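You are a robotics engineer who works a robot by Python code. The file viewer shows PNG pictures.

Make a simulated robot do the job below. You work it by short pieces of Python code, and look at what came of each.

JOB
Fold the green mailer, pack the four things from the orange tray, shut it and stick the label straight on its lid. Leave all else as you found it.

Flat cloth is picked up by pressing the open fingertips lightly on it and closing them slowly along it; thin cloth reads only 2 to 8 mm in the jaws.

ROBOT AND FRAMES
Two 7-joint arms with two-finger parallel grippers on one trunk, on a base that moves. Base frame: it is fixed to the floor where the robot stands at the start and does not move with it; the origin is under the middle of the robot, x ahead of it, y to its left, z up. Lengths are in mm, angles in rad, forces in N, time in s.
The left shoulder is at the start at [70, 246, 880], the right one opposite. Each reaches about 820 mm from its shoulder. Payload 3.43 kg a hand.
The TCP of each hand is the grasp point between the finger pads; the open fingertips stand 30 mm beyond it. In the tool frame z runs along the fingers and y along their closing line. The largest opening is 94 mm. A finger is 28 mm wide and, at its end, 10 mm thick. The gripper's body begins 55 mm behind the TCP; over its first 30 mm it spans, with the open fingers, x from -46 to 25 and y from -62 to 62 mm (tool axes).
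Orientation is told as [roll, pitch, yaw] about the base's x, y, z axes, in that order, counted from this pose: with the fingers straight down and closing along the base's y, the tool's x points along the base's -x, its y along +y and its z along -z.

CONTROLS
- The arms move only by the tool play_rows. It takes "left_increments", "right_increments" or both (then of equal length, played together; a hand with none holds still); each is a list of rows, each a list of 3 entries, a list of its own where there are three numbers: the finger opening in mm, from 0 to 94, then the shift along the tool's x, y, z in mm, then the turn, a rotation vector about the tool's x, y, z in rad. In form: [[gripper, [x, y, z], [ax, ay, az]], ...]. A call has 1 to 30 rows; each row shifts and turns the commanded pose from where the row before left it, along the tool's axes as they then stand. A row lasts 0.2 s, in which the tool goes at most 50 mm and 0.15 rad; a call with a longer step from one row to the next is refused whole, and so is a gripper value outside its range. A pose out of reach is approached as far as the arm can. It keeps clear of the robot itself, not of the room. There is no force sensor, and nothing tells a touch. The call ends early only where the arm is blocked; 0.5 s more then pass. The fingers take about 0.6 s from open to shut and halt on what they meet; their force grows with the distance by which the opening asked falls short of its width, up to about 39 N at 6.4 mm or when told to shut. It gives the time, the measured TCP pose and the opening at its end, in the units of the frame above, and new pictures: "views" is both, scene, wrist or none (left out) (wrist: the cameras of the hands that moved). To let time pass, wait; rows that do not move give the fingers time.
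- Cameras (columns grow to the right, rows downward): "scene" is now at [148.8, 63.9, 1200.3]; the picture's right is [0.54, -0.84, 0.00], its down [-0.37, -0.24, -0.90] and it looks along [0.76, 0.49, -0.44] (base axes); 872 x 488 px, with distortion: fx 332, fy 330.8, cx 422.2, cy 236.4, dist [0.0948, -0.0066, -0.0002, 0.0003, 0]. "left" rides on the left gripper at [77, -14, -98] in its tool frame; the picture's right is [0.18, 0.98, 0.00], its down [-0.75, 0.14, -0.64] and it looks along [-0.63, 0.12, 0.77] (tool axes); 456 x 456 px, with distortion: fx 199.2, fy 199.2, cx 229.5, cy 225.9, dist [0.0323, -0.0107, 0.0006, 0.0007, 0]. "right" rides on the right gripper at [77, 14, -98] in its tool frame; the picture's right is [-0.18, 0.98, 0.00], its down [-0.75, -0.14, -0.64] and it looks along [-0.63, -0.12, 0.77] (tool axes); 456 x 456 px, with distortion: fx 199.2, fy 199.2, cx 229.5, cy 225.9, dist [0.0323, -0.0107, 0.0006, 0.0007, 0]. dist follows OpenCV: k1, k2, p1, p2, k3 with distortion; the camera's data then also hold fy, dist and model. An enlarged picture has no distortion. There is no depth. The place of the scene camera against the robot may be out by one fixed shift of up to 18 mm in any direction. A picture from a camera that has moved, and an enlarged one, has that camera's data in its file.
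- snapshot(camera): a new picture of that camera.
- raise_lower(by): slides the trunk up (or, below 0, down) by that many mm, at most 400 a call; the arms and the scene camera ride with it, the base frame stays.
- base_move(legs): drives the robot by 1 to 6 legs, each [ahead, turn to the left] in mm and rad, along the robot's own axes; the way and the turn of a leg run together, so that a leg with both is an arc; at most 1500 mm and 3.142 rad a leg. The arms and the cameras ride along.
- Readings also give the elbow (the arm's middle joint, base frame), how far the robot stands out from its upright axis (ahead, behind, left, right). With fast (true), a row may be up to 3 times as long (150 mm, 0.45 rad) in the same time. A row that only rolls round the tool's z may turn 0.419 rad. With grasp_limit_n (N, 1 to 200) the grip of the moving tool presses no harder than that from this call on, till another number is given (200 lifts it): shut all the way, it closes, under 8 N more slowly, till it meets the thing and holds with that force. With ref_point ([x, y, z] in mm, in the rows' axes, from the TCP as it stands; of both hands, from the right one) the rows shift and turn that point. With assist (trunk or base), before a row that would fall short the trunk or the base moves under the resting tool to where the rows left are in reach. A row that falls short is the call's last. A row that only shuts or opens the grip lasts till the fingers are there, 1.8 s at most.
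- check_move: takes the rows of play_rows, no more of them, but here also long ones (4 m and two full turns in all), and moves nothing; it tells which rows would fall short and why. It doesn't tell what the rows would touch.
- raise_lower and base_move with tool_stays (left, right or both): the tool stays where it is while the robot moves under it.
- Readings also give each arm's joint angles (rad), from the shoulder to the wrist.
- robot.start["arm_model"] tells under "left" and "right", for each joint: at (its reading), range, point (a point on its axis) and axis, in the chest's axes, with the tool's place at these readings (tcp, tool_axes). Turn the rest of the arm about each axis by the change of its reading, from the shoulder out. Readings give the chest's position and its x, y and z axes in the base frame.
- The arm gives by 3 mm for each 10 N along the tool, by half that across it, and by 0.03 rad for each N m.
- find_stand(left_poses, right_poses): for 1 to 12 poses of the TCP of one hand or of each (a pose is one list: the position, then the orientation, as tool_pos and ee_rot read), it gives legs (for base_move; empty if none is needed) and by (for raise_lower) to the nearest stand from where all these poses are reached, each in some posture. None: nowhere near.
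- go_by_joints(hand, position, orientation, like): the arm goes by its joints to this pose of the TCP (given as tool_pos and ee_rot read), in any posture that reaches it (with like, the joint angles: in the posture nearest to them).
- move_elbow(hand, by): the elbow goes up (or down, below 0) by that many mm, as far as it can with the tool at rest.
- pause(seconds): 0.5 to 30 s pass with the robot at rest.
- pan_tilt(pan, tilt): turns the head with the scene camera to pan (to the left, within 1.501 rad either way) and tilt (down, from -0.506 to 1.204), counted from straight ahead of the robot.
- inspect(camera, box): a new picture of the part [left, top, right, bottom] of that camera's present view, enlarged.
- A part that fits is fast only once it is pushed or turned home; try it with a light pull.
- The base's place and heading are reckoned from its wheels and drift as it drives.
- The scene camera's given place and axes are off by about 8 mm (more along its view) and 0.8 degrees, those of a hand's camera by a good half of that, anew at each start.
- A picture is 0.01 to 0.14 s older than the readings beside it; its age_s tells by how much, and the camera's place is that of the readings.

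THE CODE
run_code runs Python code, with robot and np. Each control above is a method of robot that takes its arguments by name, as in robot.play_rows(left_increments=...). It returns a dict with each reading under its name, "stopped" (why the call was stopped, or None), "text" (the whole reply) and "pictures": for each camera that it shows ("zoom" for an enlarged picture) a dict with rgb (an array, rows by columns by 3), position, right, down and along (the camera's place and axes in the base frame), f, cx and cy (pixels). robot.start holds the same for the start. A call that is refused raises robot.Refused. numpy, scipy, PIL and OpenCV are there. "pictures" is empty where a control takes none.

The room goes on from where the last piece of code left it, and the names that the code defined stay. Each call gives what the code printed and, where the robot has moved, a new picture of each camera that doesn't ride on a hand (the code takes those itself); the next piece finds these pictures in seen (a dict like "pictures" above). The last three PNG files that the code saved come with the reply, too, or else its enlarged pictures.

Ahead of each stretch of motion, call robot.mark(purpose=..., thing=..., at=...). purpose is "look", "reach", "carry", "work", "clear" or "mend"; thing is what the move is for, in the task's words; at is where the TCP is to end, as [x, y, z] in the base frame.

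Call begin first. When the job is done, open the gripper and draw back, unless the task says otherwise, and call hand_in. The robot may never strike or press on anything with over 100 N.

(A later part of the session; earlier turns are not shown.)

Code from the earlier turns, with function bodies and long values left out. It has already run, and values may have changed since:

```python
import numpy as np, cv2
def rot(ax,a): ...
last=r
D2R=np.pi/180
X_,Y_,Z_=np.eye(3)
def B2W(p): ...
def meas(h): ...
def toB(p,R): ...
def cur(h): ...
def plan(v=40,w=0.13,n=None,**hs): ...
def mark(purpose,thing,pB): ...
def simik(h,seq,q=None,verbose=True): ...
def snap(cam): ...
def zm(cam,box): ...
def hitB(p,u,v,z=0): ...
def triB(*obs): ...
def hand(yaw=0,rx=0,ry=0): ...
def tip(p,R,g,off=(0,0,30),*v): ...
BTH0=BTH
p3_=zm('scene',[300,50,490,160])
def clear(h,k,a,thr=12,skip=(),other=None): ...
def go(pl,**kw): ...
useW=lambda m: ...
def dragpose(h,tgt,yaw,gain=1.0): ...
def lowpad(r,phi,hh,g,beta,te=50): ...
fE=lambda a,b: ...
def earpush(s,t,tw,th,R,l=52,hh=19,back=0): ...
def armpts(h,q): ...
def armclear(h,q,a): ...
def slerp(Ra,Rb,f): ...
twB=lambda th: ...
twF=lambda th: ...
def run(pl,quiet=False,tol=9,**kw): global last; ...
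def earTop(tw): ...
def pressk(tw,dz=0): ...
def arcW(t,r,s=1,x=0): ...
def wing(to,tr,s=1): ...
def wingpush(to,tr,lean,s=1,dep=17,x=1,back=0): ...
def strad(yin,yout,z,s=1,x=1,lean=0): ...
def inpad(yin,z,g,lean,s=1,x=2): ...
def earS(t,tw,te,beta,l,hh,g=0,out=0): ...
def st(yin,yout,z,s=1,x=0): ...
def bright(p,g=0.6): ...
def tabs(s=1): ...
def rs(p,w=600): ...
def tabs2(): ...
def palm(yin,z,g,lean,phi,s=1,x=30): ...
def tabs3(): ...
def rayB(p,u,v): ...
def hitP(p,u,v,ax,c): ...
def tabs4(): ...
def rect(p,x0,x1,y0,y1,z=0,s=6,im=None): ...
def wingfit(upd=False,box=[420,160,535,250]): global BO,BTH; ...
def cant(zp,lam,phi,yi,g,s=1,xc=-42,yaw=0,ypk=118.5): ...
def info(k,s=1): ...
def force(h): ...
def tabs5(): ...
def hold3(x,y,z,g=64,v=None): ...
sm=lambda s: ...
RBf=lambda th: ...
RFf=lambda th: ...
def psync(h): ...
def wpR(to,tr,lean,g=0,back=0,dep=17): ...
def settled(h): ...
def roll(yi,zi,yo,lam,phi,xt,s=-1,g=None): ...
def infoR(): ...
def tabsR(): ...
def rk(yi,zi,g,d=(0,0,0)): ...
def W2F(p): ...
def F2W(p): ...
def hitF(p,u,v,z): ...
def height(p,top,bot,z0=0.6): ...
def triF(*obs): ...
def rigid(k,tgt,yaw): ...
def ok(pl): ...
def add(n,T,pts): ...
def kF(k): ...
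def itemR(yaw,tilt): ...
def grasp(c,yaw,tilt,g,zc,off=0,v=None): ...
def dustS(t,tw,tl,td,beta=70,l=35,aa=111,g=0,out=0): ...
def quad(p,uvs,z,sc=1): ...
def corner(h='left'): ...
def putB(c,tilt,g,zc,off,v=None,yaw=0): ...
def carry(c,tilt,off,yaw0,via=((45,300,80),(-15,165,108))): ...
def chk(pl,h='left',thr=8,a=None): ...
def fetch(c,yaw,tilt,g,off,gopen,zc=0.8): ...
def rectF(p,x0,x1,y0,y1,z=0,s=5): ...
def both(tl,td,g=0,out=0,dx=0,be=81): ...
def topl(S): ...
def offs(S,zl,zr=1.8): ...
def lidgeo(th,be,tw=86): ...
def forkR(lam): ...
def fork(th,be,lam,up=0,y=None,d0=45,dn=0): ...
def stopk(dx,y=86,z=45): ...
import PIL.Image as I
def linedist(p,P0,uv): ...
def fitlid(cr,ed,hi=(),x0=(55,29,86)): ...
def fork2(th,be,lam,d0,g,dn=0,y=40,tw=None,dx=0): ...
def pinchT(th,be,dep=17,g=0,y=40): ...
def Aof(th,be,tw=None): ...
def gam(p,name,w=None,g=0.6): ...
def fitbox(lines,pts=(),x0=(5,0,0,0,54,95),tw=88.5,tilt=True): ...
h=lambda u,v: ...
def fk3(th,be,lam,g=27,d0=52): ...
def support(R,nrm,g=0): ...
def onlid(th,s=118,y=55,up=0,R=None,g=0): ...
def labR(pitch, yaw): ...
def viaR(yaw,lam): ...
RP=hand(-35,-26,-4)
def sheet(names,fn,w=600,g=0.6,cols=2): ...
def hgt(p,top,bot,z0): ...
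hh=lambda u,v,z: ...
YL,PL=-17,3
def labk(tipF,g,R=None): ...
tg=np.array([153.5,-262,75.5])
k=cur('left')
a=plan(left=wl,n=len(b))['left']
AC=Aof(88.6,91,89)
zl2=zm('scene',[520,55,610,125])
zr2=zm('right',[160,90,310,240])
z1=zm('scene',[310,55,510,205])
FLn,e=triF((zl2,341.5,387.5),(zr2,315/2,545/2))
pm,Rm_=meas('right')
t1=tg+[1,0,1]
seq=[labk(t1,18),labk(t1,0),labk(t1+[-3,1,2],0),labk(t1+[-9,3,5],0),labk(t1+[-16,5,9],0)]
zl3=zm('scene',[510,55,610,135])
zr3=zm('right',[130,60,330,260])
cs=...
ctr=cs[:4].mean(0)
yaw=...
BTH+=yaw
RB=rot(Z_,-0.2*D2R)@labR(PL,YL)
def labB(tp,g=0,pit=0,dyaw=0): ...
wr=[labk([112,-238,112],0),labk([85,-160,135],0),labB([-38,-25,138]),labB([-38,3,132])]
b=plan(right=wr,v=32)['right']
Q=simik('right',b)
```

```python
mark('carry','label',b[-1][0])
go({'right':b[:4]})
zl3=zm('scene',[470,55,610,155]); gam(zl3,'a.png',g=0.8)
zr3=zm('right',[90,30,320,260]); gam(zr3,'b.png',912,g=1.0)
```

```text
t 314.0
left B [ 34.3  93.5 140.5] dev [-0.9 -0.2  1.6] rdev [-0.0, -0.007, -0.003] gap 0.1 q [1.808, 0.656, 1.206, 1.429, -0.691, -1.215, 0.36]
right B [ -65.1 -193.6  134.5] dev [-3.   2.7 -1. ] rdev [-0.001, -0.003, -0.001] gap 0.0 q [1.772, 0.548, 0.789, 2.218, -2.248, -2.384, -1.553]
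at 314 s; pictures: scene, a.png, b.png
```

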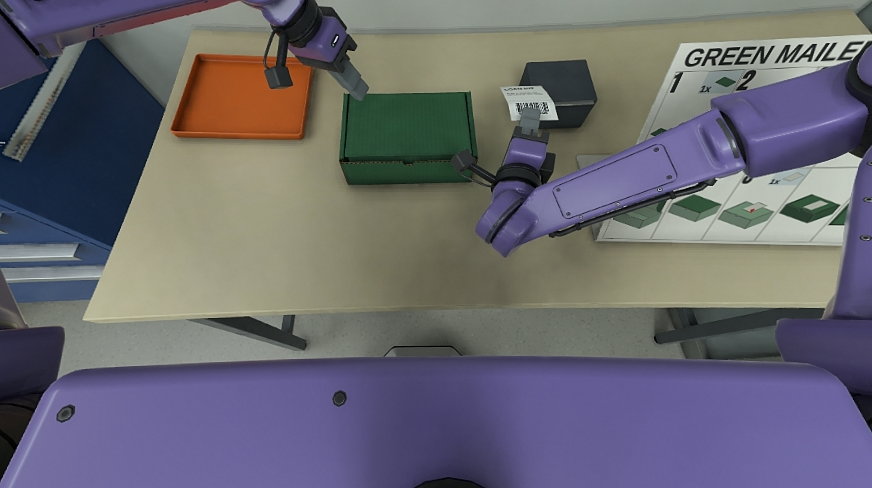

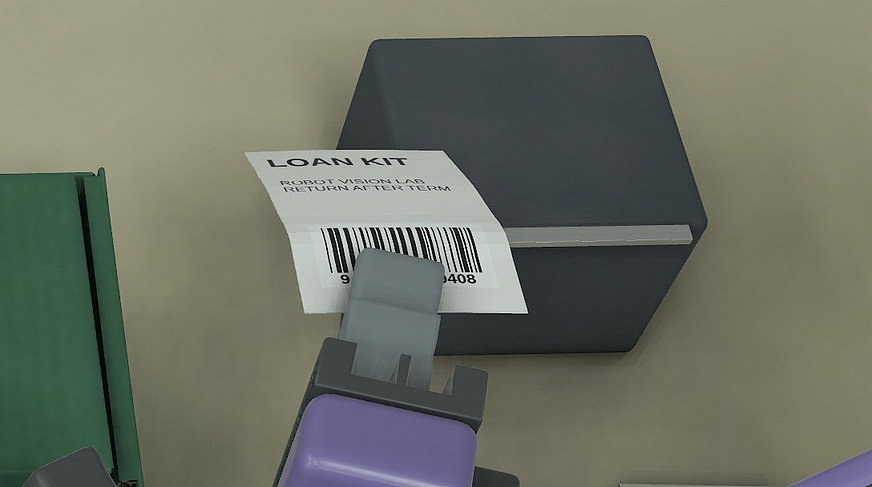

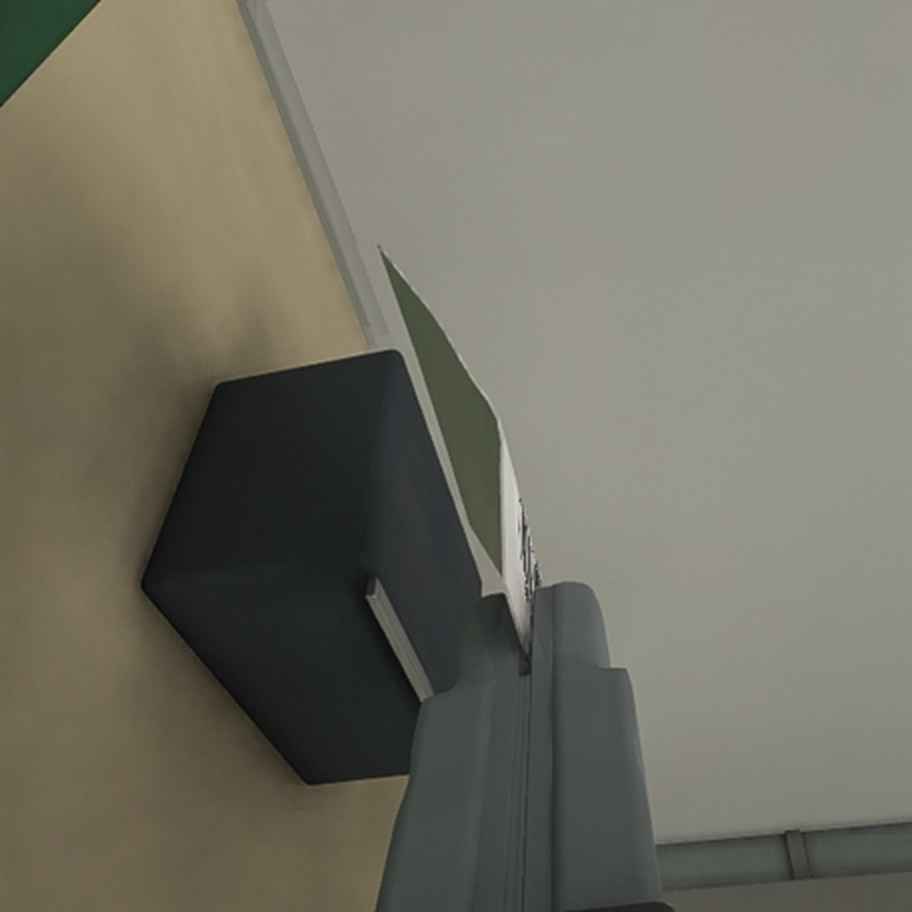

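```python
pm,Rm_=toB(*meas('right')); tp=pm+30*Rm_[:,2]; print('tip',tp.round(1))
P={}
for n,a_,b_ in [('BL',(244.5,152.5),(379,245)),('k2L',(264,186),(440,331)),('k1L',(287,229),(498,416)),('FL',(304.5,313),(502,572)),('BR',(443,151),(472,527))]:
    P[n],e=triB((zl3,*a_),(zr3,b_[0]/2,b_[1]/2)); print(n,P[n].round(1),(P[n]-tp).round(1),e)
z=P['FL'][2]; FLs,FRs=hitB(zl3,304.5,313,z),hitB(zl3,527.5,313,z); print(FLs.round(1),FRs.round(1),np.degrees(np.arctan2(*(FLs-FRs)[1::-1]))-90)
z=P['BL'][2]; BLs,BRs=hitB(zl3,244.5,152.5,z),hitB(zl3,443,151,z); print(BLs.round(1),BRs.round(1),np.degrees(np.arctan2(*(BLs-BRs)[1::-1]))-90)
print([round(np.linalg.norm(P[a]-P[b]),1) for a,b in(('FL','k1L'),('k1L','k2L'),('k2L','BL'))])
```

```text
tip [ -36.5 -202.6  133. ]
BL [  55.3 -169.8  104.6] [ 91.8  32.8 -28.4] [0.7, 0.7]
k2L [  20.2 -170.4  120.3] [ 56.7  32.2 -12.7] [0.8, 0.8]
k1L [ -12.3 -170.3  132.4] [24.2 32.3 -0.6] [0.3, 0.3]
FL [ -50.3 -170.   133.9] [-13.8  32.6   0.9] [1.3, 1.3]
BR [  55.3 -246.   103.7] [ 91.8 -43.4 -29.3] [0.5, 0.5]
[ -51.8 -170.6  133.9] [ -53.8 -245.6  133.9] -1.5511926544064067
[  55.  -170.4  104.6] [  53.8 -245.8  104.6] -0.8912242131580257
[np.float64(38.0), np.float64(34.7), np.float64(38.5)]
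at 314 s; pictures: none, as the robot has not moved
```

```python
wr=[labB([-33,-120,133]),labB([-30,-35,127]),labB([-29.5,2.8,119])]
b=plan(right=wr,v=30)['right']; print([k[0].round(0).tolist() for k in b])
mark('carry','label',b[-1][0])
go({'right':b})
zl4=zm('scene',[325,70,495,195]); gam(zl4,'a.png',g=0.8)
zr4=zm('right',[60,0,320,260]); gam(zr4,'b.png',912,g=0.8)
pl4=snap('left'); gam(pl4,'c.png',912,g=0.8)
```

```text
[[-62.0, -166.0, 135.0], [-62.0, -137.0, 135.0], [-62.0, -107.0, 134.0], [-61.0, -77.0, 133.0], [-59.0, -47.0, 131.0], [-58.0, -18.0, 127.0], [-58.0, 12.0, 121.0]]
t 315.9
left B [ 34.1  93.3 140.8] dev [-1.1 -0.3  1.9] rdev [-0.0, -0.01, -0.003] gap 0.1 q [1.815, 0.656, 1.208, 1.431, -0.686, -1.223, 0.363]
right B [-58.8  14.4 119.6] dev [-0.7  2.7 -1. ] rdev [-0.0, -0.008, -0.006] gap 0.0 q [1.447, -0.031, 1.134, 1.676, -1.972, -2.644, -1.564]
at 316 s; pictures: scene, a.png, b.png, c.png
```

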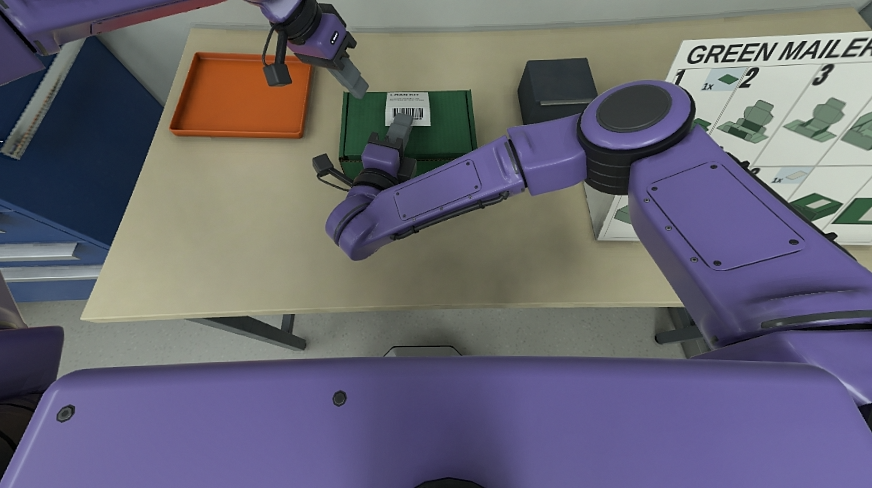

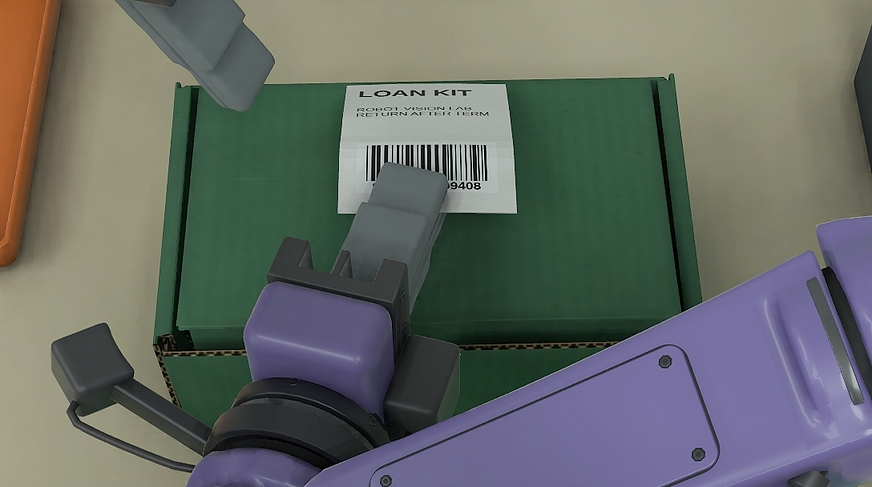

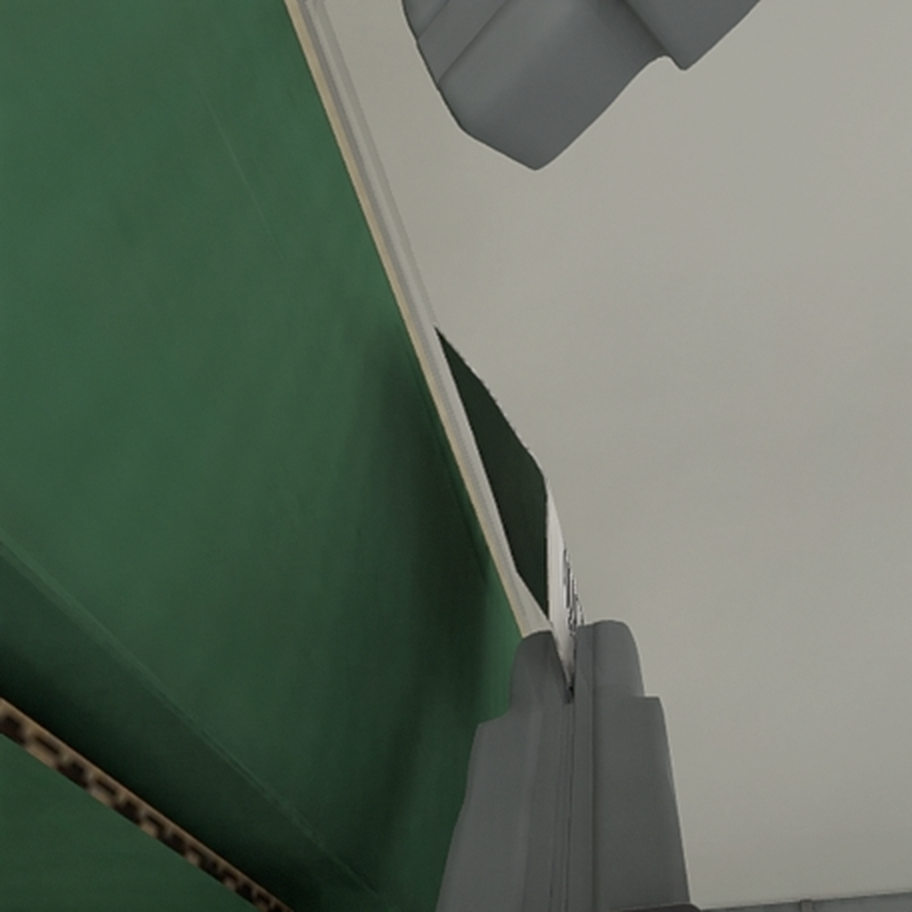

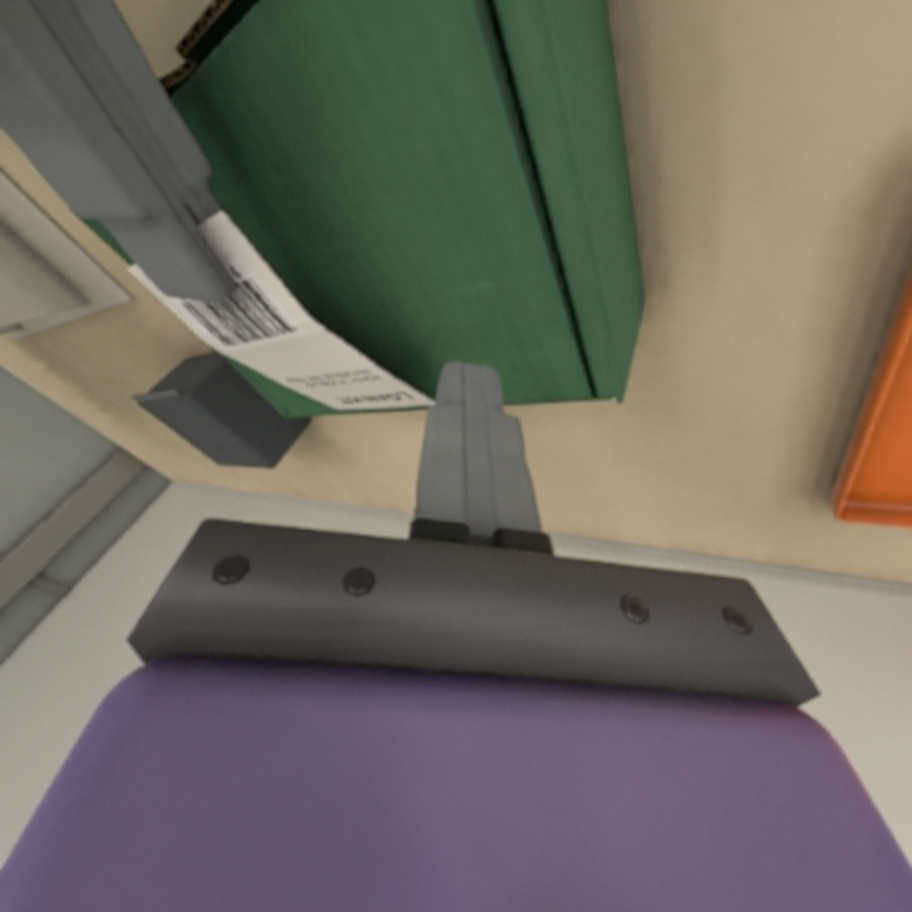

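```python
pm,Rm_=toB(*meas('right')); tp=pm+30*Rm_[:,2]; print('tip',tp.round(1),'Ry',Rm_[:,1].round(3))
hf=lambda u,v:(u/2,v/2)
obs={'BL':[(zl4,346.5,85),(zr4,*hf(435,326))],'BR':[(zl4,506.5,83.5),(zr4,*hf(517,571)),(pl4,*hf(338,410))],'FL':[(zl4,337.5,213.5),(pl4,*hf(221,210))],'FR':[(zl4,516.5,213.5),(pl4,*hf(131,266))],'k1L':[(zl4,340,141),(zr4,*hf(545,478)),(pl4,*hf(309,313))],'k1R':[(zl4,513.5,140),(pl4,*hf(224,355))]}
P={}
for n,o in obs.items(): P[n],e=triB(*o); print(n,P[n].round(1),e)
print('box',[hitB(zl4,*uv,z).round(1) for uv,z in [((155,343),76.5),((178,83),76.5),((671,74),76.5),((174,327),80.3)]])
print('hinge',hitB(zl4,300,84,75.7).round(1),hitB(zl4,600,78.5,75.7).round(1))
for a_,b_ in (('FL','BL'),('FR','BR')): print('long',np.degrees(np.arctan2(*(P[b_]-P[a_])[1::-1])).round(2))
for a_,b_ in (('FL','FR'),('BL','BR'),('k1L','k1R')): print('short',(np.degrees(np.arctan2(*(P[a_]-P[b_])[1::-1]))-90).round(2),(P[a_]-P[b_])[2].round(1))
```

```text
tip [-30.2   5.4 118.2] Ry [ 0.04 -0.01  1.  ]
BL [62.6 37.3 88.7] [0.3, 0.3]
BR [ 63.7 -39.6  88. ] [1.1, 0.6, 1.2]
FL [-45.7  36.8 120.6] [0.7, 0.7]
FR [-45.7 -38.9 117.9] [0.4, 0.4]
k1L [ -7.4  36.9 119.1] [2.2, 1.1, 1.8]
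k1R [ -0.9 -39.6 115.9] [1.1, 1.1]
box [array([-77.6, 121.4,  76.5]), array([ 79.3, 120.9,  76.5]), array([  79. , -121.9,   76.5]), array([-72.1, 112.6,  80.3])]
hinge [77.9 61.2 75.7] [ 77.8 -86.7  75.7]
long 0.26
long -0.37
short 0.0 2.7
short 0.82 0.7
short 4.86 3.2
at 316 s; pictures: none, as the robot has not moved
```

```python
DEV=np.array([-0.9,2.7,-1.0])
def lay(z,p,roll=-0.9,g=0,dx=0,dz=0):
    a=(3+p)*D2R; zk=z-24.2*np.sin(a); dzk=min(zk-77.5,28.5); xk=59.5-np.sqrt(75.8**2-dzk**2); x=xk-24.2*np.cos(a)
    x+=1.0*(dzk-8)/20-0.4
    R=rot(Y_,p*D2R)@rot(X_,roll*D2R)@RB
    return (np.array([x+dx,6.5,z+dz])-DEV-30*R[:,2],R,g)
rr=[lay(113,0,-0.5),lay(107.5,0),lay(103.5,3),lay(100,7),lay(97,12),lay(94.5,16),lay(94,17)]
RV=hand(0,0,0)
wl=[tip([41,40,120],slerp(RP,RV,0.55),18),tip([41,2,108],RV,30),tip([42,0,92],RV,30)]
a=plan(left=wl,n=8)['left']; rr=rr+[rr[-1]]
pl={'left':a,'right':rr}; print(ok(pl))
Ql=simik('left',a); Qr=simik('right',rr)
for i in range(len(a)):
    print((rr[i][0]+30*rr[i][1][:,2]+DEV).round(1),clear('right',rr[i],AC,thr=8,other=a[i]),armclear('right',Qr[i],AC),'|',(a[i][0]+30*a[i][1][:,2]).round(0),round(a[i][2]))
print(clear('right',rr[-1],AC,thr=8,other=tip([42,0,75],RV,30)))
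```

```text
True
left maxerr 0.000 maxstep 0.14 q [ 1.88  0.04  0.96  0.98 -0.51 -1.54  1.22] elbowB [-209.  210.  388.]
right maxerr 0.000 maxstep 0.08 q [ 1.5   0.01  1.21  1.73 -1.86 -2.41 -1.82] elbowB [-212. -245.  284.]
[-34.3   6.5 113. ] [] ('board', 91) | [ 39.  71. 116.] 4
[-34.3   6.5 107.5] [] ('board', 92) | [ 40.  61. 119.] 9
[-36.3   6.5 103.5] [] ('board', 92) | [ 40.  51. 120.] 13
[-37.8   6.5 100. ] [] ('board', 92) | [ 41.  41. 120.] 18
[-38.6   6.5  97. ] [] ('board', 91) | [ 41.  29. 119.] 21
[-39.    6.5  94.5] ['f-/lid 7'] ('board', 90) | [ 41.  15. 116.] 25
[-39.    6.5  94. ] ['f-/lid 7'] ('board', 90) | [ 41.   5. 111.] 28
[-39.    6.5  94. ] ['f-/lid 7'] ('board', 90) | [42. -0. 92.] 30
['f-/lid 7']
at 316 s; pictures: scene
```

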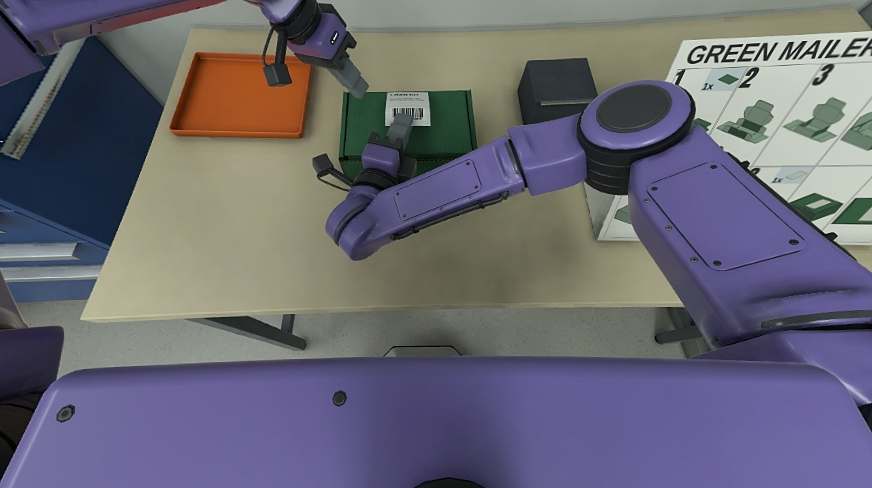

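```python
mark('carry','label',rr[-1][0])
go(pl)
zl5=zm('scene',[345,75,475,170]); gam(zl5,'a.png',g=0.8)
zr5=zm('right',[100,40,320,260]); gam(zr5,'b.png',912,g=0.8)
pl5=snap('left'); gam(pl5,'c.png',912,g=0.8)
```

```text
t 318.3
left B [ 40.3   0.3 123.1] dev [-1.7  0.3  1.1] rdev [-0.0, -0.008, -0.002] gap 29.7 q [1.89, 0.052, 0.953, 1.012, -0.524, -1.513, 1.227]
right B [-66.8  14.6 102. ] dev [-1.8  2.  -2.8] rdev [-0.001, -0.008, -0.0] gap 0.0 q [1.473, 0.002, 1.208, 1.723, -1.88, -2.426, -1.813]
at 318 s; pictures: scene, a.png, b.png, c.png
```

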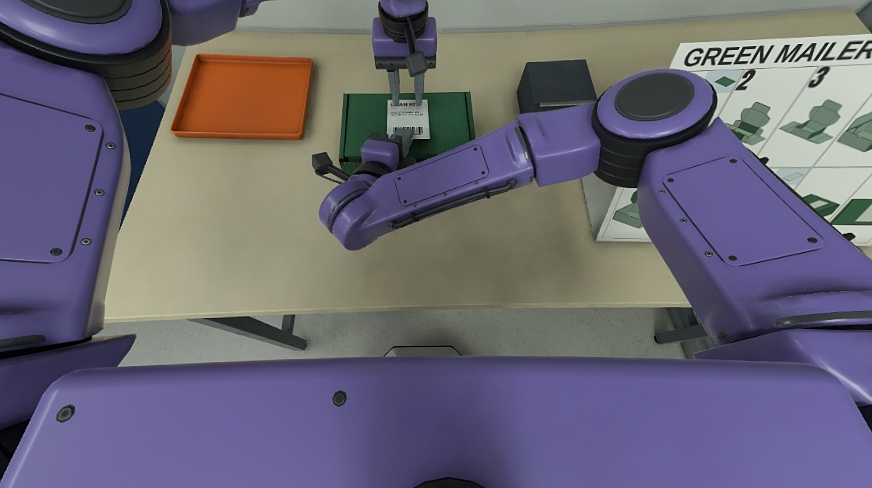

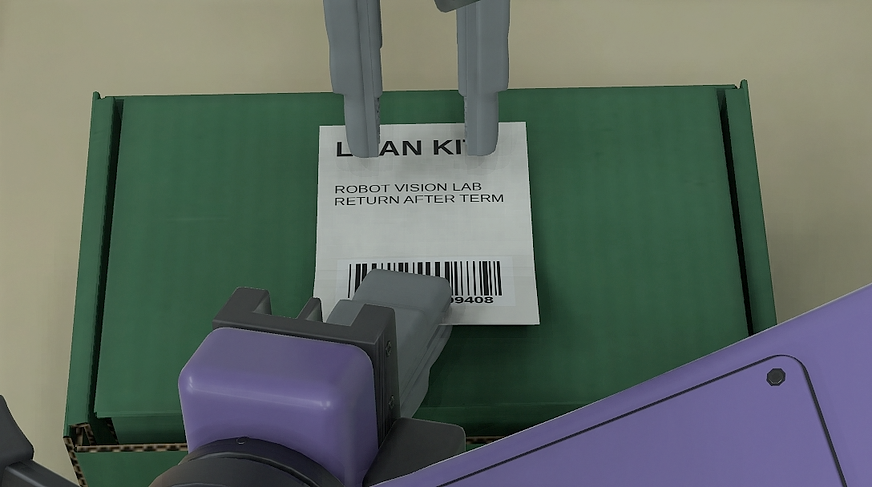

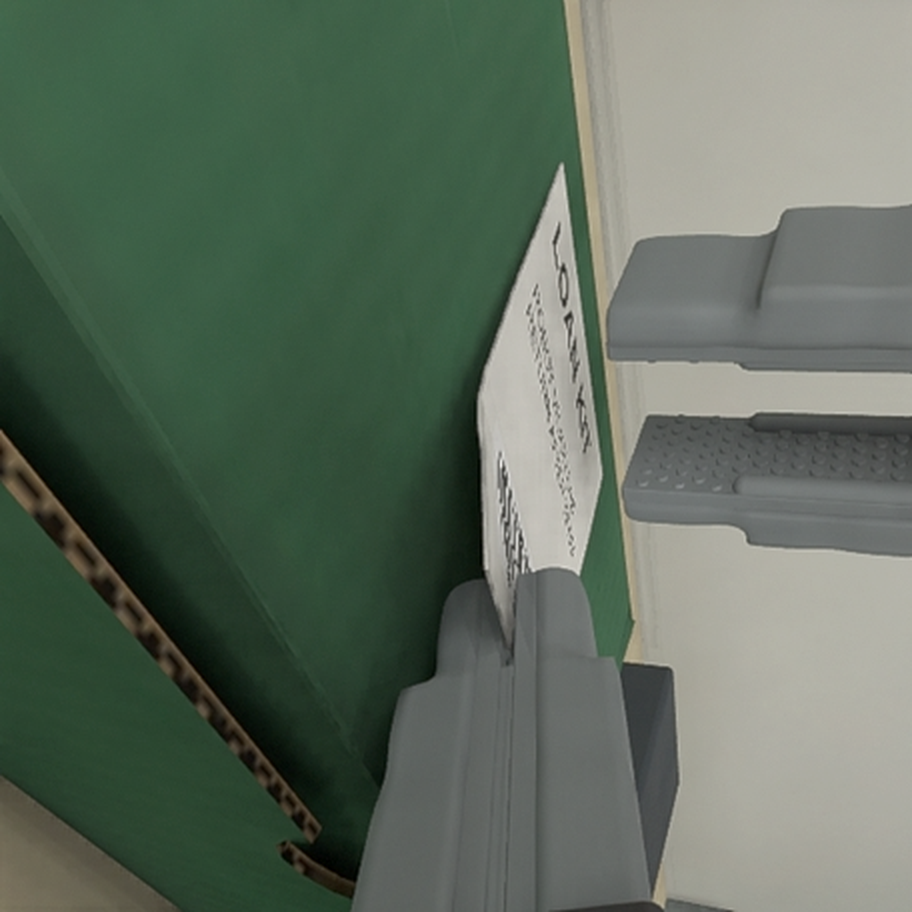

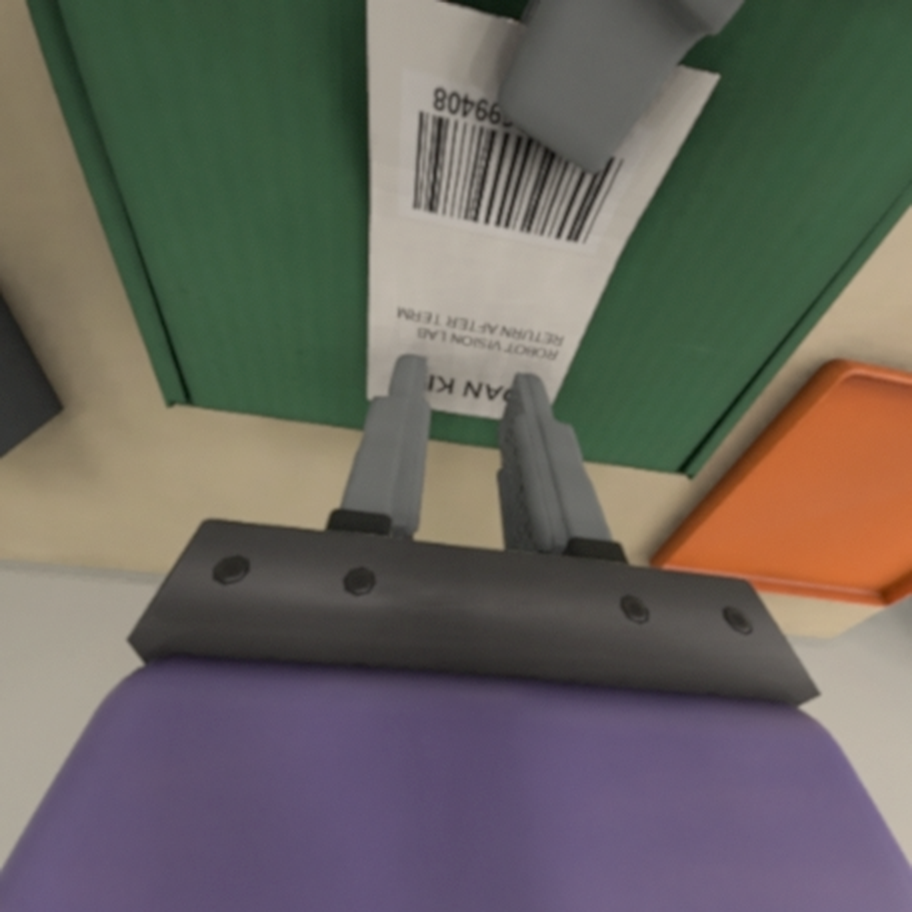

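```python
BLp,BRp=hitB(zl5,319.5,126,77.5),hitB(zl5,525.5,122,77.5); H1,H2=hitB(zl5,130,96,75.7),hitB(zl5,715,85.5,75.7)
print(BLp.round(1),BRp.round(1),H1.round(1),H2.round(1),'label',np.degrees(np.arctan2(*(BLp-BRp)[1::-1]))-90,'hinge',np.degrees(np.arctan2(*(H1-H2)[1::-1]))-90)
print('edges',hitB(zl5,315.5,245,79).round(1),hitB(zl5,532.5,243,79).round(1),'lid sides',hitB(zl5,124,99,76.5).round(1),hitB(zl5,715,88,76.5).round(1))
print('tri',triB((zl5,319.5,126),(zr5,*hf(562,162))),triB((zl5,525.5,122),(zr5,*hf(601,476))))
```

```text
[59.2 37.8 77.5] [ 59.2 -38.4  77.5] [ 78.1 108.9  75.7] [  77.7 -110.6   75.7] label -0.014141546872593835 hinge -0.09946451556065483
edges [ 0.7 38.6 79. ] [ -0.5 -38.5  79. ] lid sides [ 75.8 110.9  76.5] [  75.6 -110.3   76.5]
tri (array([59.7, 38.6, 78.3]), [1.2, 1.2]) (array([ 59.8, -38. ,  77.8]), [0.8, 0.8])
at 318 s; pictures: none, as the robot has not moved
```

```python
kr=cur('right')
la=[tip([42,0,z],RV,30) for z in (83,77,72,72)]
ra=[kr]*4
def rk(d,g): return (kr[0]+d,kr[1],g)
mark('work','press the label on the lid',la[-1][0])
ra+= [rk([0,0,3],7),rk([0,0,4],8),rk([-8,1,6],8),rk([-20,2,8],8),rk([-36,2,12],8)]
la+=[la[-1]]*5
go({'left':la,'right':ra},tol=12); print(force('left'))
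zl6=zm('scene',[345,75,475,170]); gam(zl6,'a.png',g=0.8)
zr6=zm('right',[100,10,350,260]); gam(zr6,'b.png',912,g=0.8)
```

```text
t 320.8
left B [ 40.2  -0.8 109.4] dev [-1.8 -0.8  7.4] rdev [-0.002, -0.01, -0.002] gap 29.7 q [1.876, 0.042, 0.942, 0.997, -0.524, -1.497, 1.213]
right B [-104.6   16.8  113.3] dev [-3.6  2.1 -3.5] rdev [-0.001, -0.006, 0.0] gap 6.8 q [1.573, -0.04, 1.176, 1.831, -1.613, -2.597, -1.581]
(array([-12.,  -6.,  24.]), 28)
at 321 s; pictures: scene, a.png, b.png
```

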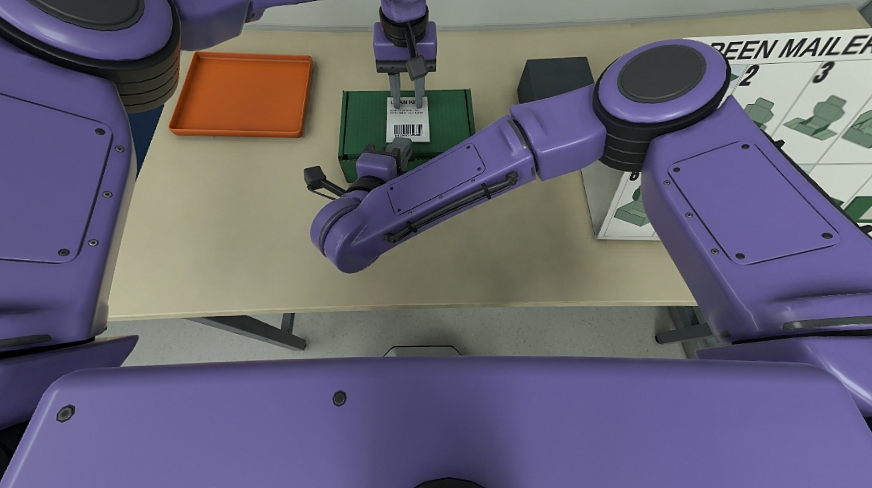

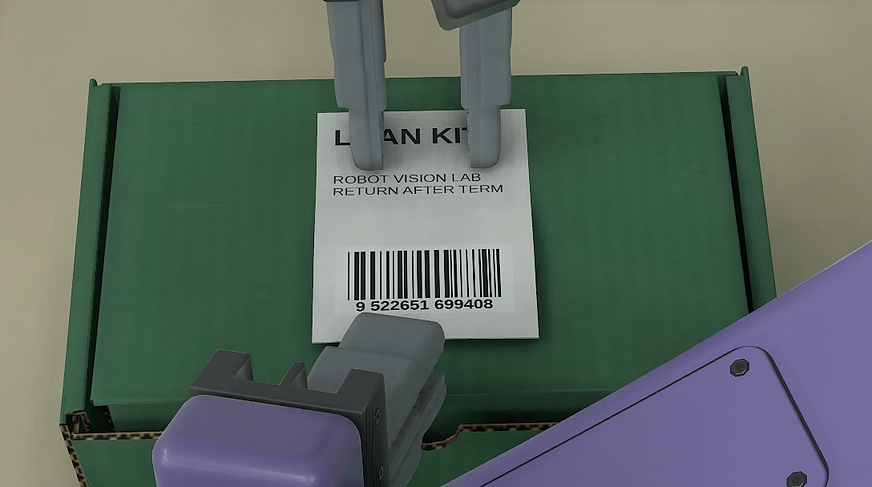

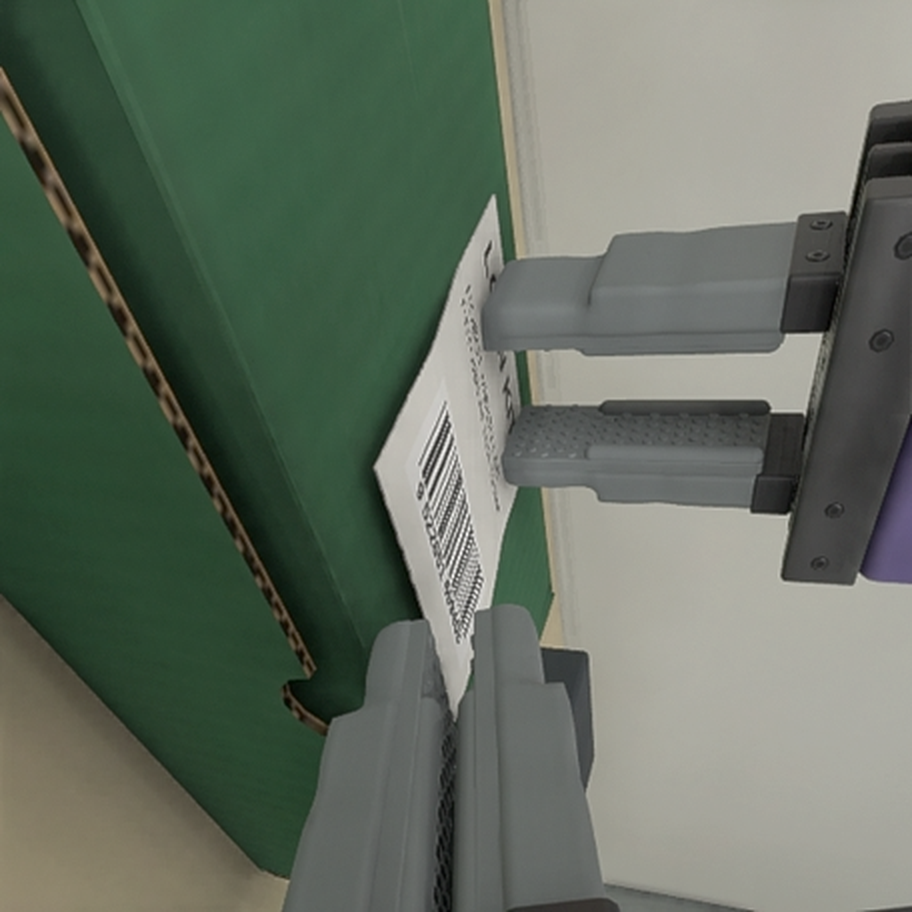

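```python
pts=[(42,86),(24,91),(4.5,86),(4,77),(4,73),(4,73),(4,87),(-15,92),(-33.5,87),(-34,78),(-34,74),(-34,74),(-34,88),(-34,104)]
la=[tip([x,0.3,z],RV,30) for x,z in pts]
print(ok({'left':la}))
for k in la[::3]+[la[10]]: print(k[0],clear('left',k,AC,thr=30,other=cur('right')))
```

```text
True
[ 42.    0.3 116. ] ['f+/B 24', 'f+/lid 11', 'f-/B 24', 'f-/lid 11', 'otherhand 66']
[  4.    0.3 107. ] ['f+/lid 1', 'f-/lid 1', 'otherhand 34']
[  4.    0.3 117. ] ['f+/lid 11', 'f-/lid 11', 'otherhand 35']
[-34.    0.3 108. ] ['f+/F 29', 'f+/lid 1', 'f+/T 24', 'f-/F 29', 'f-/lid 1', 'f-/T 24', 'otherhand 3']
[-34.    0.3 118. ] ['f+/lid 11', 'f+/T 26', 'f-/lid 11', 'f-/T 26', 'otherhand 7']
[-34.    0.3 104. ] ['f+/F 29', 'f+/lid 2', 'f+/T 24', 'f-/F 29', 'f-/lid 2', 'f-/T 24', 'otherhand 2']
at 321 s; pictures: scene
```

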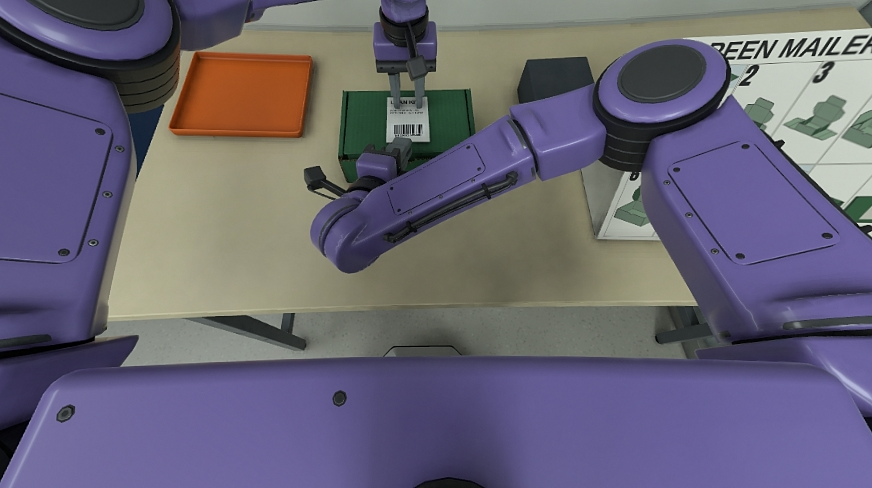

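```python
kr=cur('right')
ra=plan(right=[(kr[0]+[-10,-40,6],kr[1],14),(kr[0]+[-12,-95,10],kr[1],24)],n=6)['right']; ra+=[ra[-1]]*(len(la)-len(ra))
pl={'left':la,'right':ra}; good=ok(pl); Qr=simik('right',ra)
cl=[(clear('left',la[i],AC,thr=1,other=ra[i]),clear('right',ra[i],AC,thr=12,other=la[i]),armclear('right',Qr[i],AC)) for i in range(len(la))]
for c in cl: print(c)
mind=min([int(s.split()[-1]) for c in cl for s in c[0]+c[1] if s.startswith('otherhand')]+[99]); print(good,mind)
if good and mind>=25:
    mark('work','press the label on the lid',la[-3][0])
    go(pl,tol=12)
    zl7=zm('scene',[325,70,495,195]); gam(zl7,'a.png',g=0.8)
    zr7=snap('right'); gam(zr7,'b.png',912,g=0.8); pl7=snap('left'); gam(pl7,'c.png',912,g=0.8)
```

```text
right maxerr 0.000 maxstep 0.07 q [ 1.66  0.28  1.11  2.17 -1.68 -2.57 -1.57] elbowB [-218. -324.  325.]
([], [], ('board', 98))
([], [], ('board', 94))
([], ['otherhand 33'], ('board', 90))
([], ['otherhand 33'], ('board', 88))
([], ['otherhand 31'], ('board', 88))
([], ['otherhand 34'], ('board', 90))
([], ['otherhand 34'], ('board', 90))
([], ['otherhand 17'], ('board', 90))
([], ['otherhand 3'], ('board', 90))
([], ['otherhand 4'], ('board', 90))
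([], ['otherhand 4'], ('board', 90))
([], ['otherhand 4'], ('board', 90))
([], ['otherhand 3'], ('board', 90))
([], ['otherhand 17'], ('board', 90))
True 3
at 321 s; pictures: scene
```

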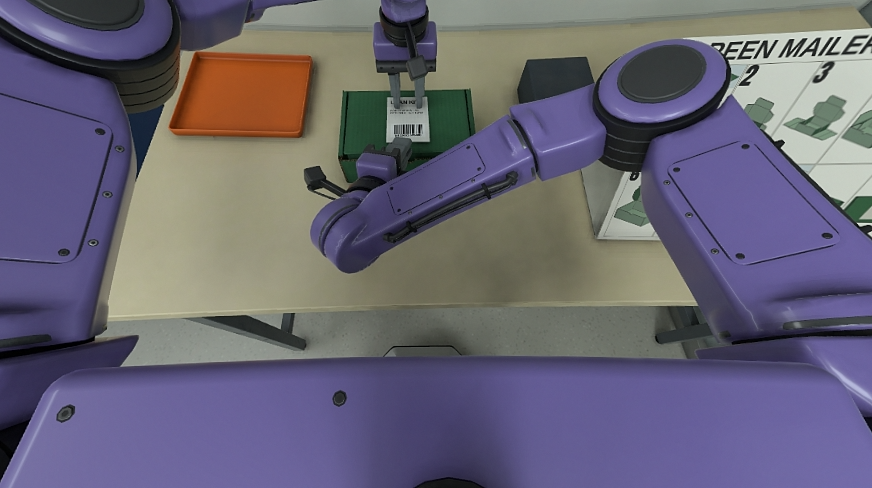

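```python
Rrest=rot(Y_,12*D2R)@kr[1]
ra=plan(right=[(kr[0]+[-16,-45,5],kr[1],25),(np.array([-112,-130,140.]),slerp(kr[1],Rrest,0.5),55),(np.array([-100,-205,170.]),Rrest,80)],n=8)['right']; ra+=[ra[-1]]*(len(la)-len(ra))
pl={'left':la,'right':ra}; good=ok(pl); Qr=simik('right',ra)
cl=[(clear('left',la[i],AC,thr=1,other=ra[i]),clear('right',ra[i],AC,thr=12,other=la[i]),armclear('right',Qr[i],AC)) for i in range(len(la))]
for c,k in zip(cl[:9],ra): print(k[0].round(0),c)
mind=min([int(s.split()[-1]) for c in cl for s in c[0]+c[1] if s.startswith('otherhand')]+[99]); print(good,mind)
if good and mind>=25 and not any(s for c in cl for s in c[1] if not s.startswith('otherhand')):
    mark('work','press the label on the lid',la[-3][0])
    go(pl,tol=12)
    zl7=zm('scene',[325,70,495,195]); gam(zl7,'a.png',g=0.8)
    pl7=snap('left'); gam(pl7,'c.png',912,g=0.8)
```

```text
right maxerr 0.000 maxstep 0.16 q [ 1.8   0.87  1.19  2.43 -1.9  -2.08 -2.25] elbowB [-302. -470.  349.]
[-114.  -12.  119.] ([], [], ('board', 96))
[-117.  -40.  123.] ([], [], ('board', 89))
[-116.  -68.  127.] ([], ['otherhand 35'], ('board', 87))
[-114.  -97.  133.] ([], [], ('board', 96))
[-112. -125.  139.] ([], [], ('board', 109))
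[-110. -152.  147.] ([], ['otherhand 33'], ('board', 127))
[-105. -179.  158.] ([], ['otherhand 32'], ('board', 148))
[-100. -205.  170.] ([], [], ('board', 155))
[-100. -205.  170.] ([], ['otherhand 35'], ('board', 155))
True 32
t 324.9
left B [-35.4  -0.3 135.4] dev [-1.4 -0.6  1.4] rdev [-0.0, -0.008, -0.003] gap 29.7 q [2.087, 0.175, 0.929, 1.449, -0.564, -1.379, 1.386]
right B [-103.4 -202.9  168.6] dev [-3.4  2.1 -1.4] rdev [0.0, -0.007, -0.008] gap 79.9 q [2.014, 0.775, 1.0, 2.442, -1.848, -2.011, -2.145]
at 325 s; pictures: scene, a.png, c.png
```

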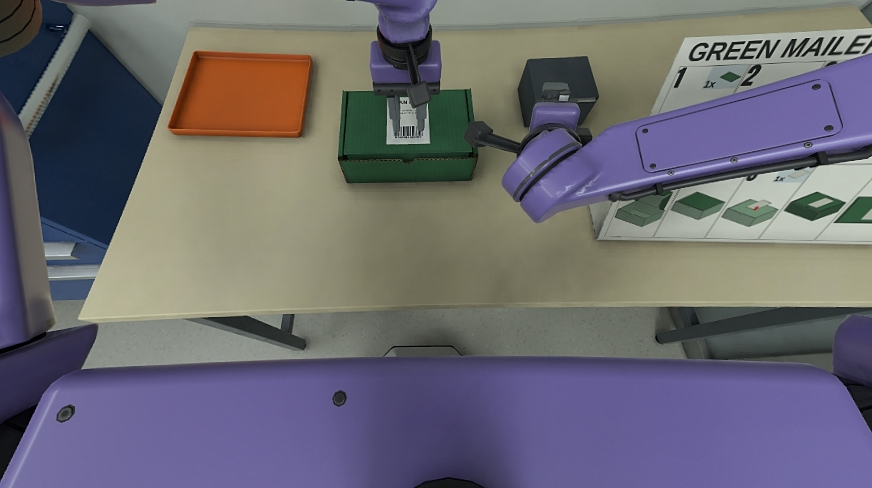

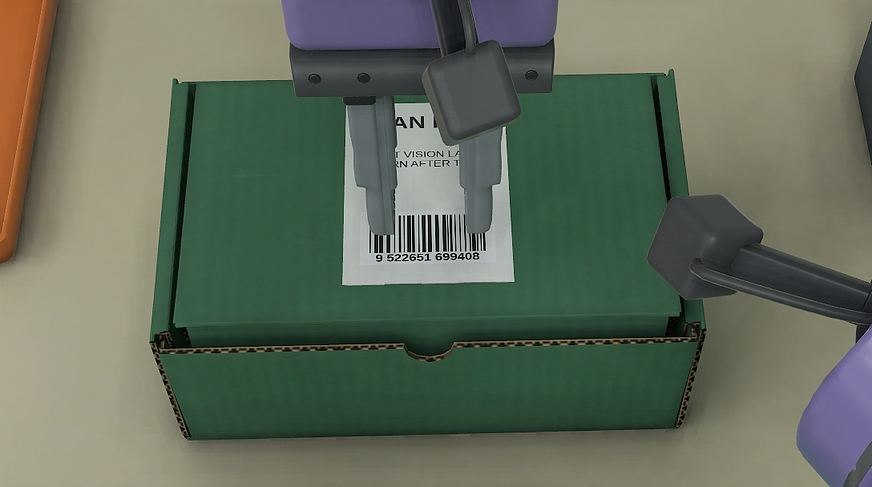

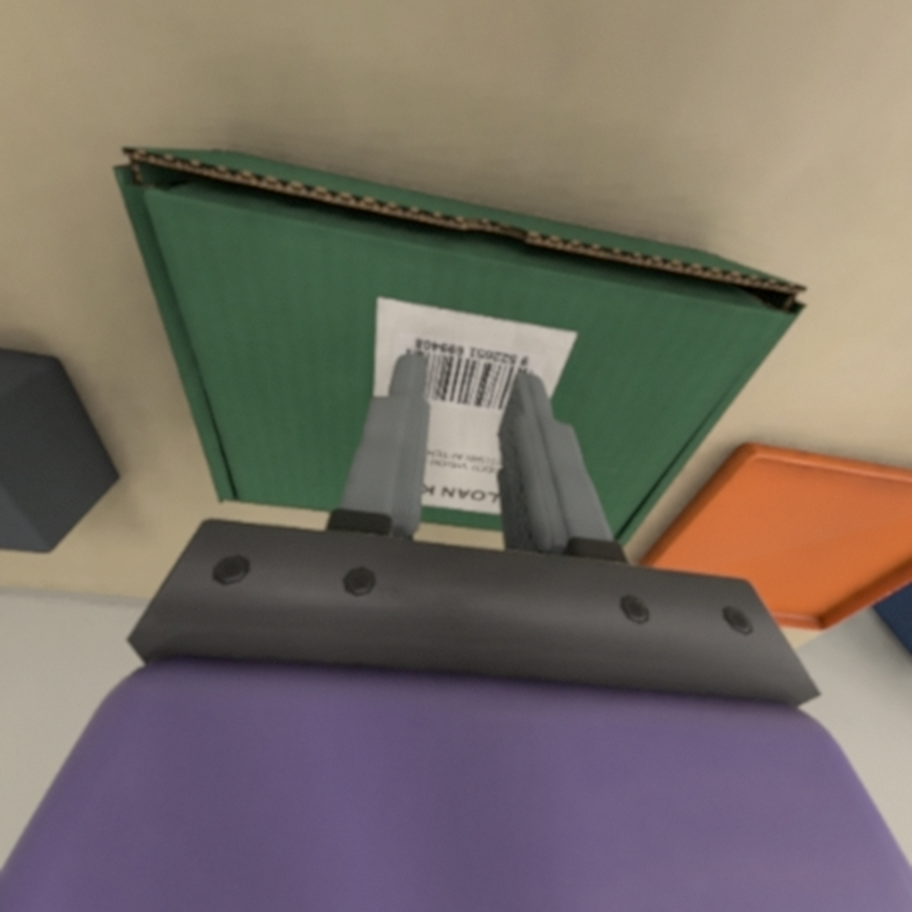

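```python
za=zm('scene',[378,118,440,160]); gam(za,'a.png',g=0.8)
zb=zm('left',[45,55,135,145]); gam(zb,'b.png',700,g=0.5)
zc=zm('left',[170,90,310,230]); gam(zc,'c.png',912,g=0.55)
```

```text
at 325 s; pictures: a.png, b.png, c.png
```

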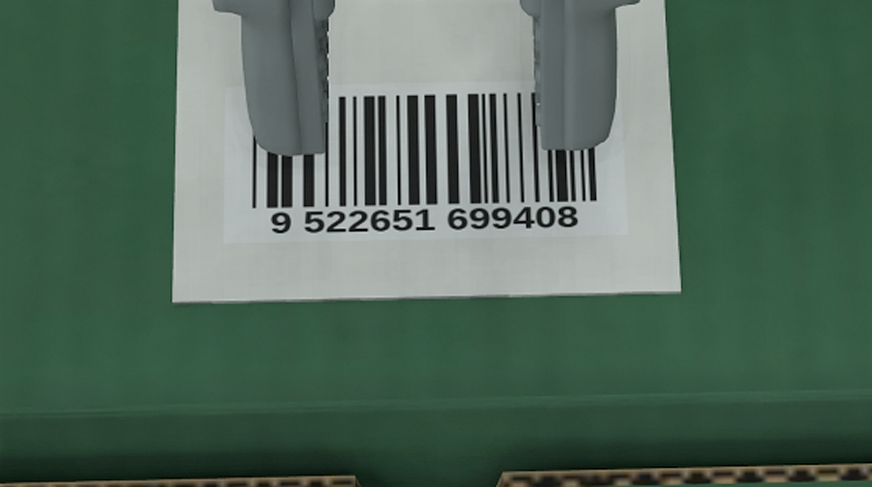

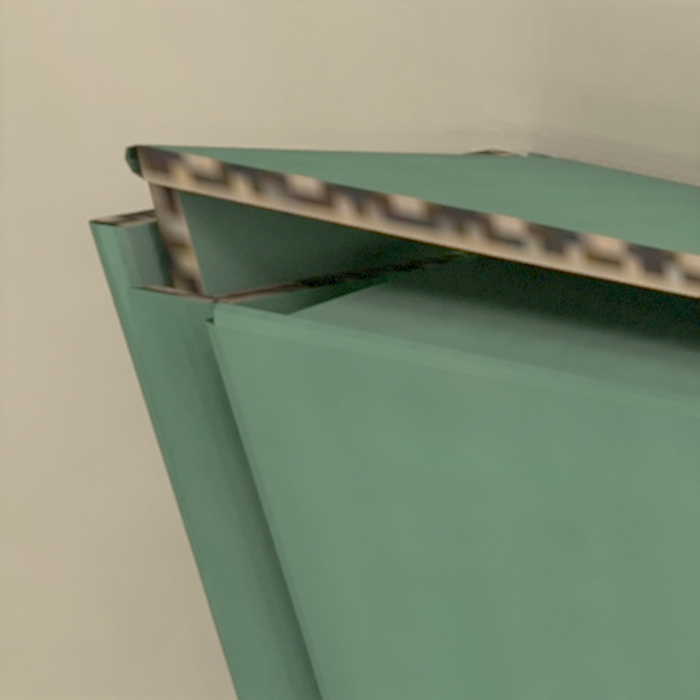

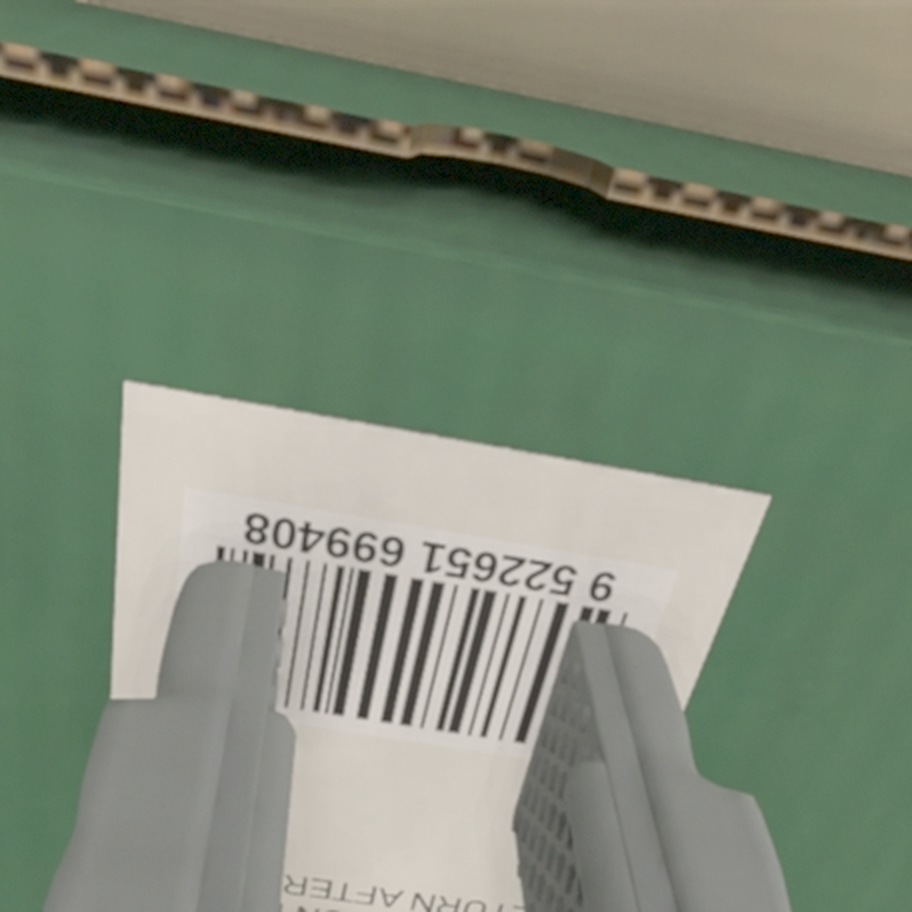

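```python
im=p3_['rgb'].astype(float); g=im.mean(2)
I.fromarray(np.clip((g-g[60:400,300:600].mean())*8+128,0,255).astype('uint8')).save('a.png')
for col in (350,450,550):
    prof=g[:,col-20:col+20].mean(1); gr=im[:,col-20:col+20,0].mean(1)
    e=int(np.argmin(np.diff(gr[:100]))); 
    def dip(a,b):
        s=prof[a:b]-np.convolve(prof,np.ones(21)/21,'same')[a:b]; return a+int(np.argmin(s))
    c1,c2=dip(110,160),dip(340,390)
    X=[hitF(p3_,col,v,0)[0] for v in (e+0.5,c1,c2)]; print(col,e,c1,c2,'tuck',round(X[0]-X[1],1),'lid',round(X[1]-X[2],1))
# heights now, two views
for n,a_,b_ in [('lidFR',(680,313),(147,187)),('lidFL',(174,324),(783,312)),('frontTR',(700,336),(130,149)),('frontTL',(160,352),(803,287)),('labFR',(514,282),(377,297)),('labFL',(342.5,285.5),(577,332))]:
    print(n,triB((zl7,*a_),(pl7,*hf(*b_))))
```

```text
350 31 129 361 tuck 71.8 lid 151.1
450 32 130 362 tuck 71.7 lid 151.0
550 33 131 363 tuck 71.7 lid 150.9
lidFR (array([ -76.5, -109.6,   83.3]), [0.9, 0.9])
lidFL (array([-78.1, 110. ,  86.6]), [0.1, 0.1])
frontTR (array([ -83.5, -118.1,   74.7]), [2.1, 2.1])
frontTL (array([-85.9, 117.5,  78.2]), [0.3, 0.3])
labFR (array([-56.1, -37.7,  82.7]), [0.5, 0.5])
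labFL (array([-58.8,  38.1,  87.2]), [0.8, 0.8])
at 325 s; pictures: a.png
```

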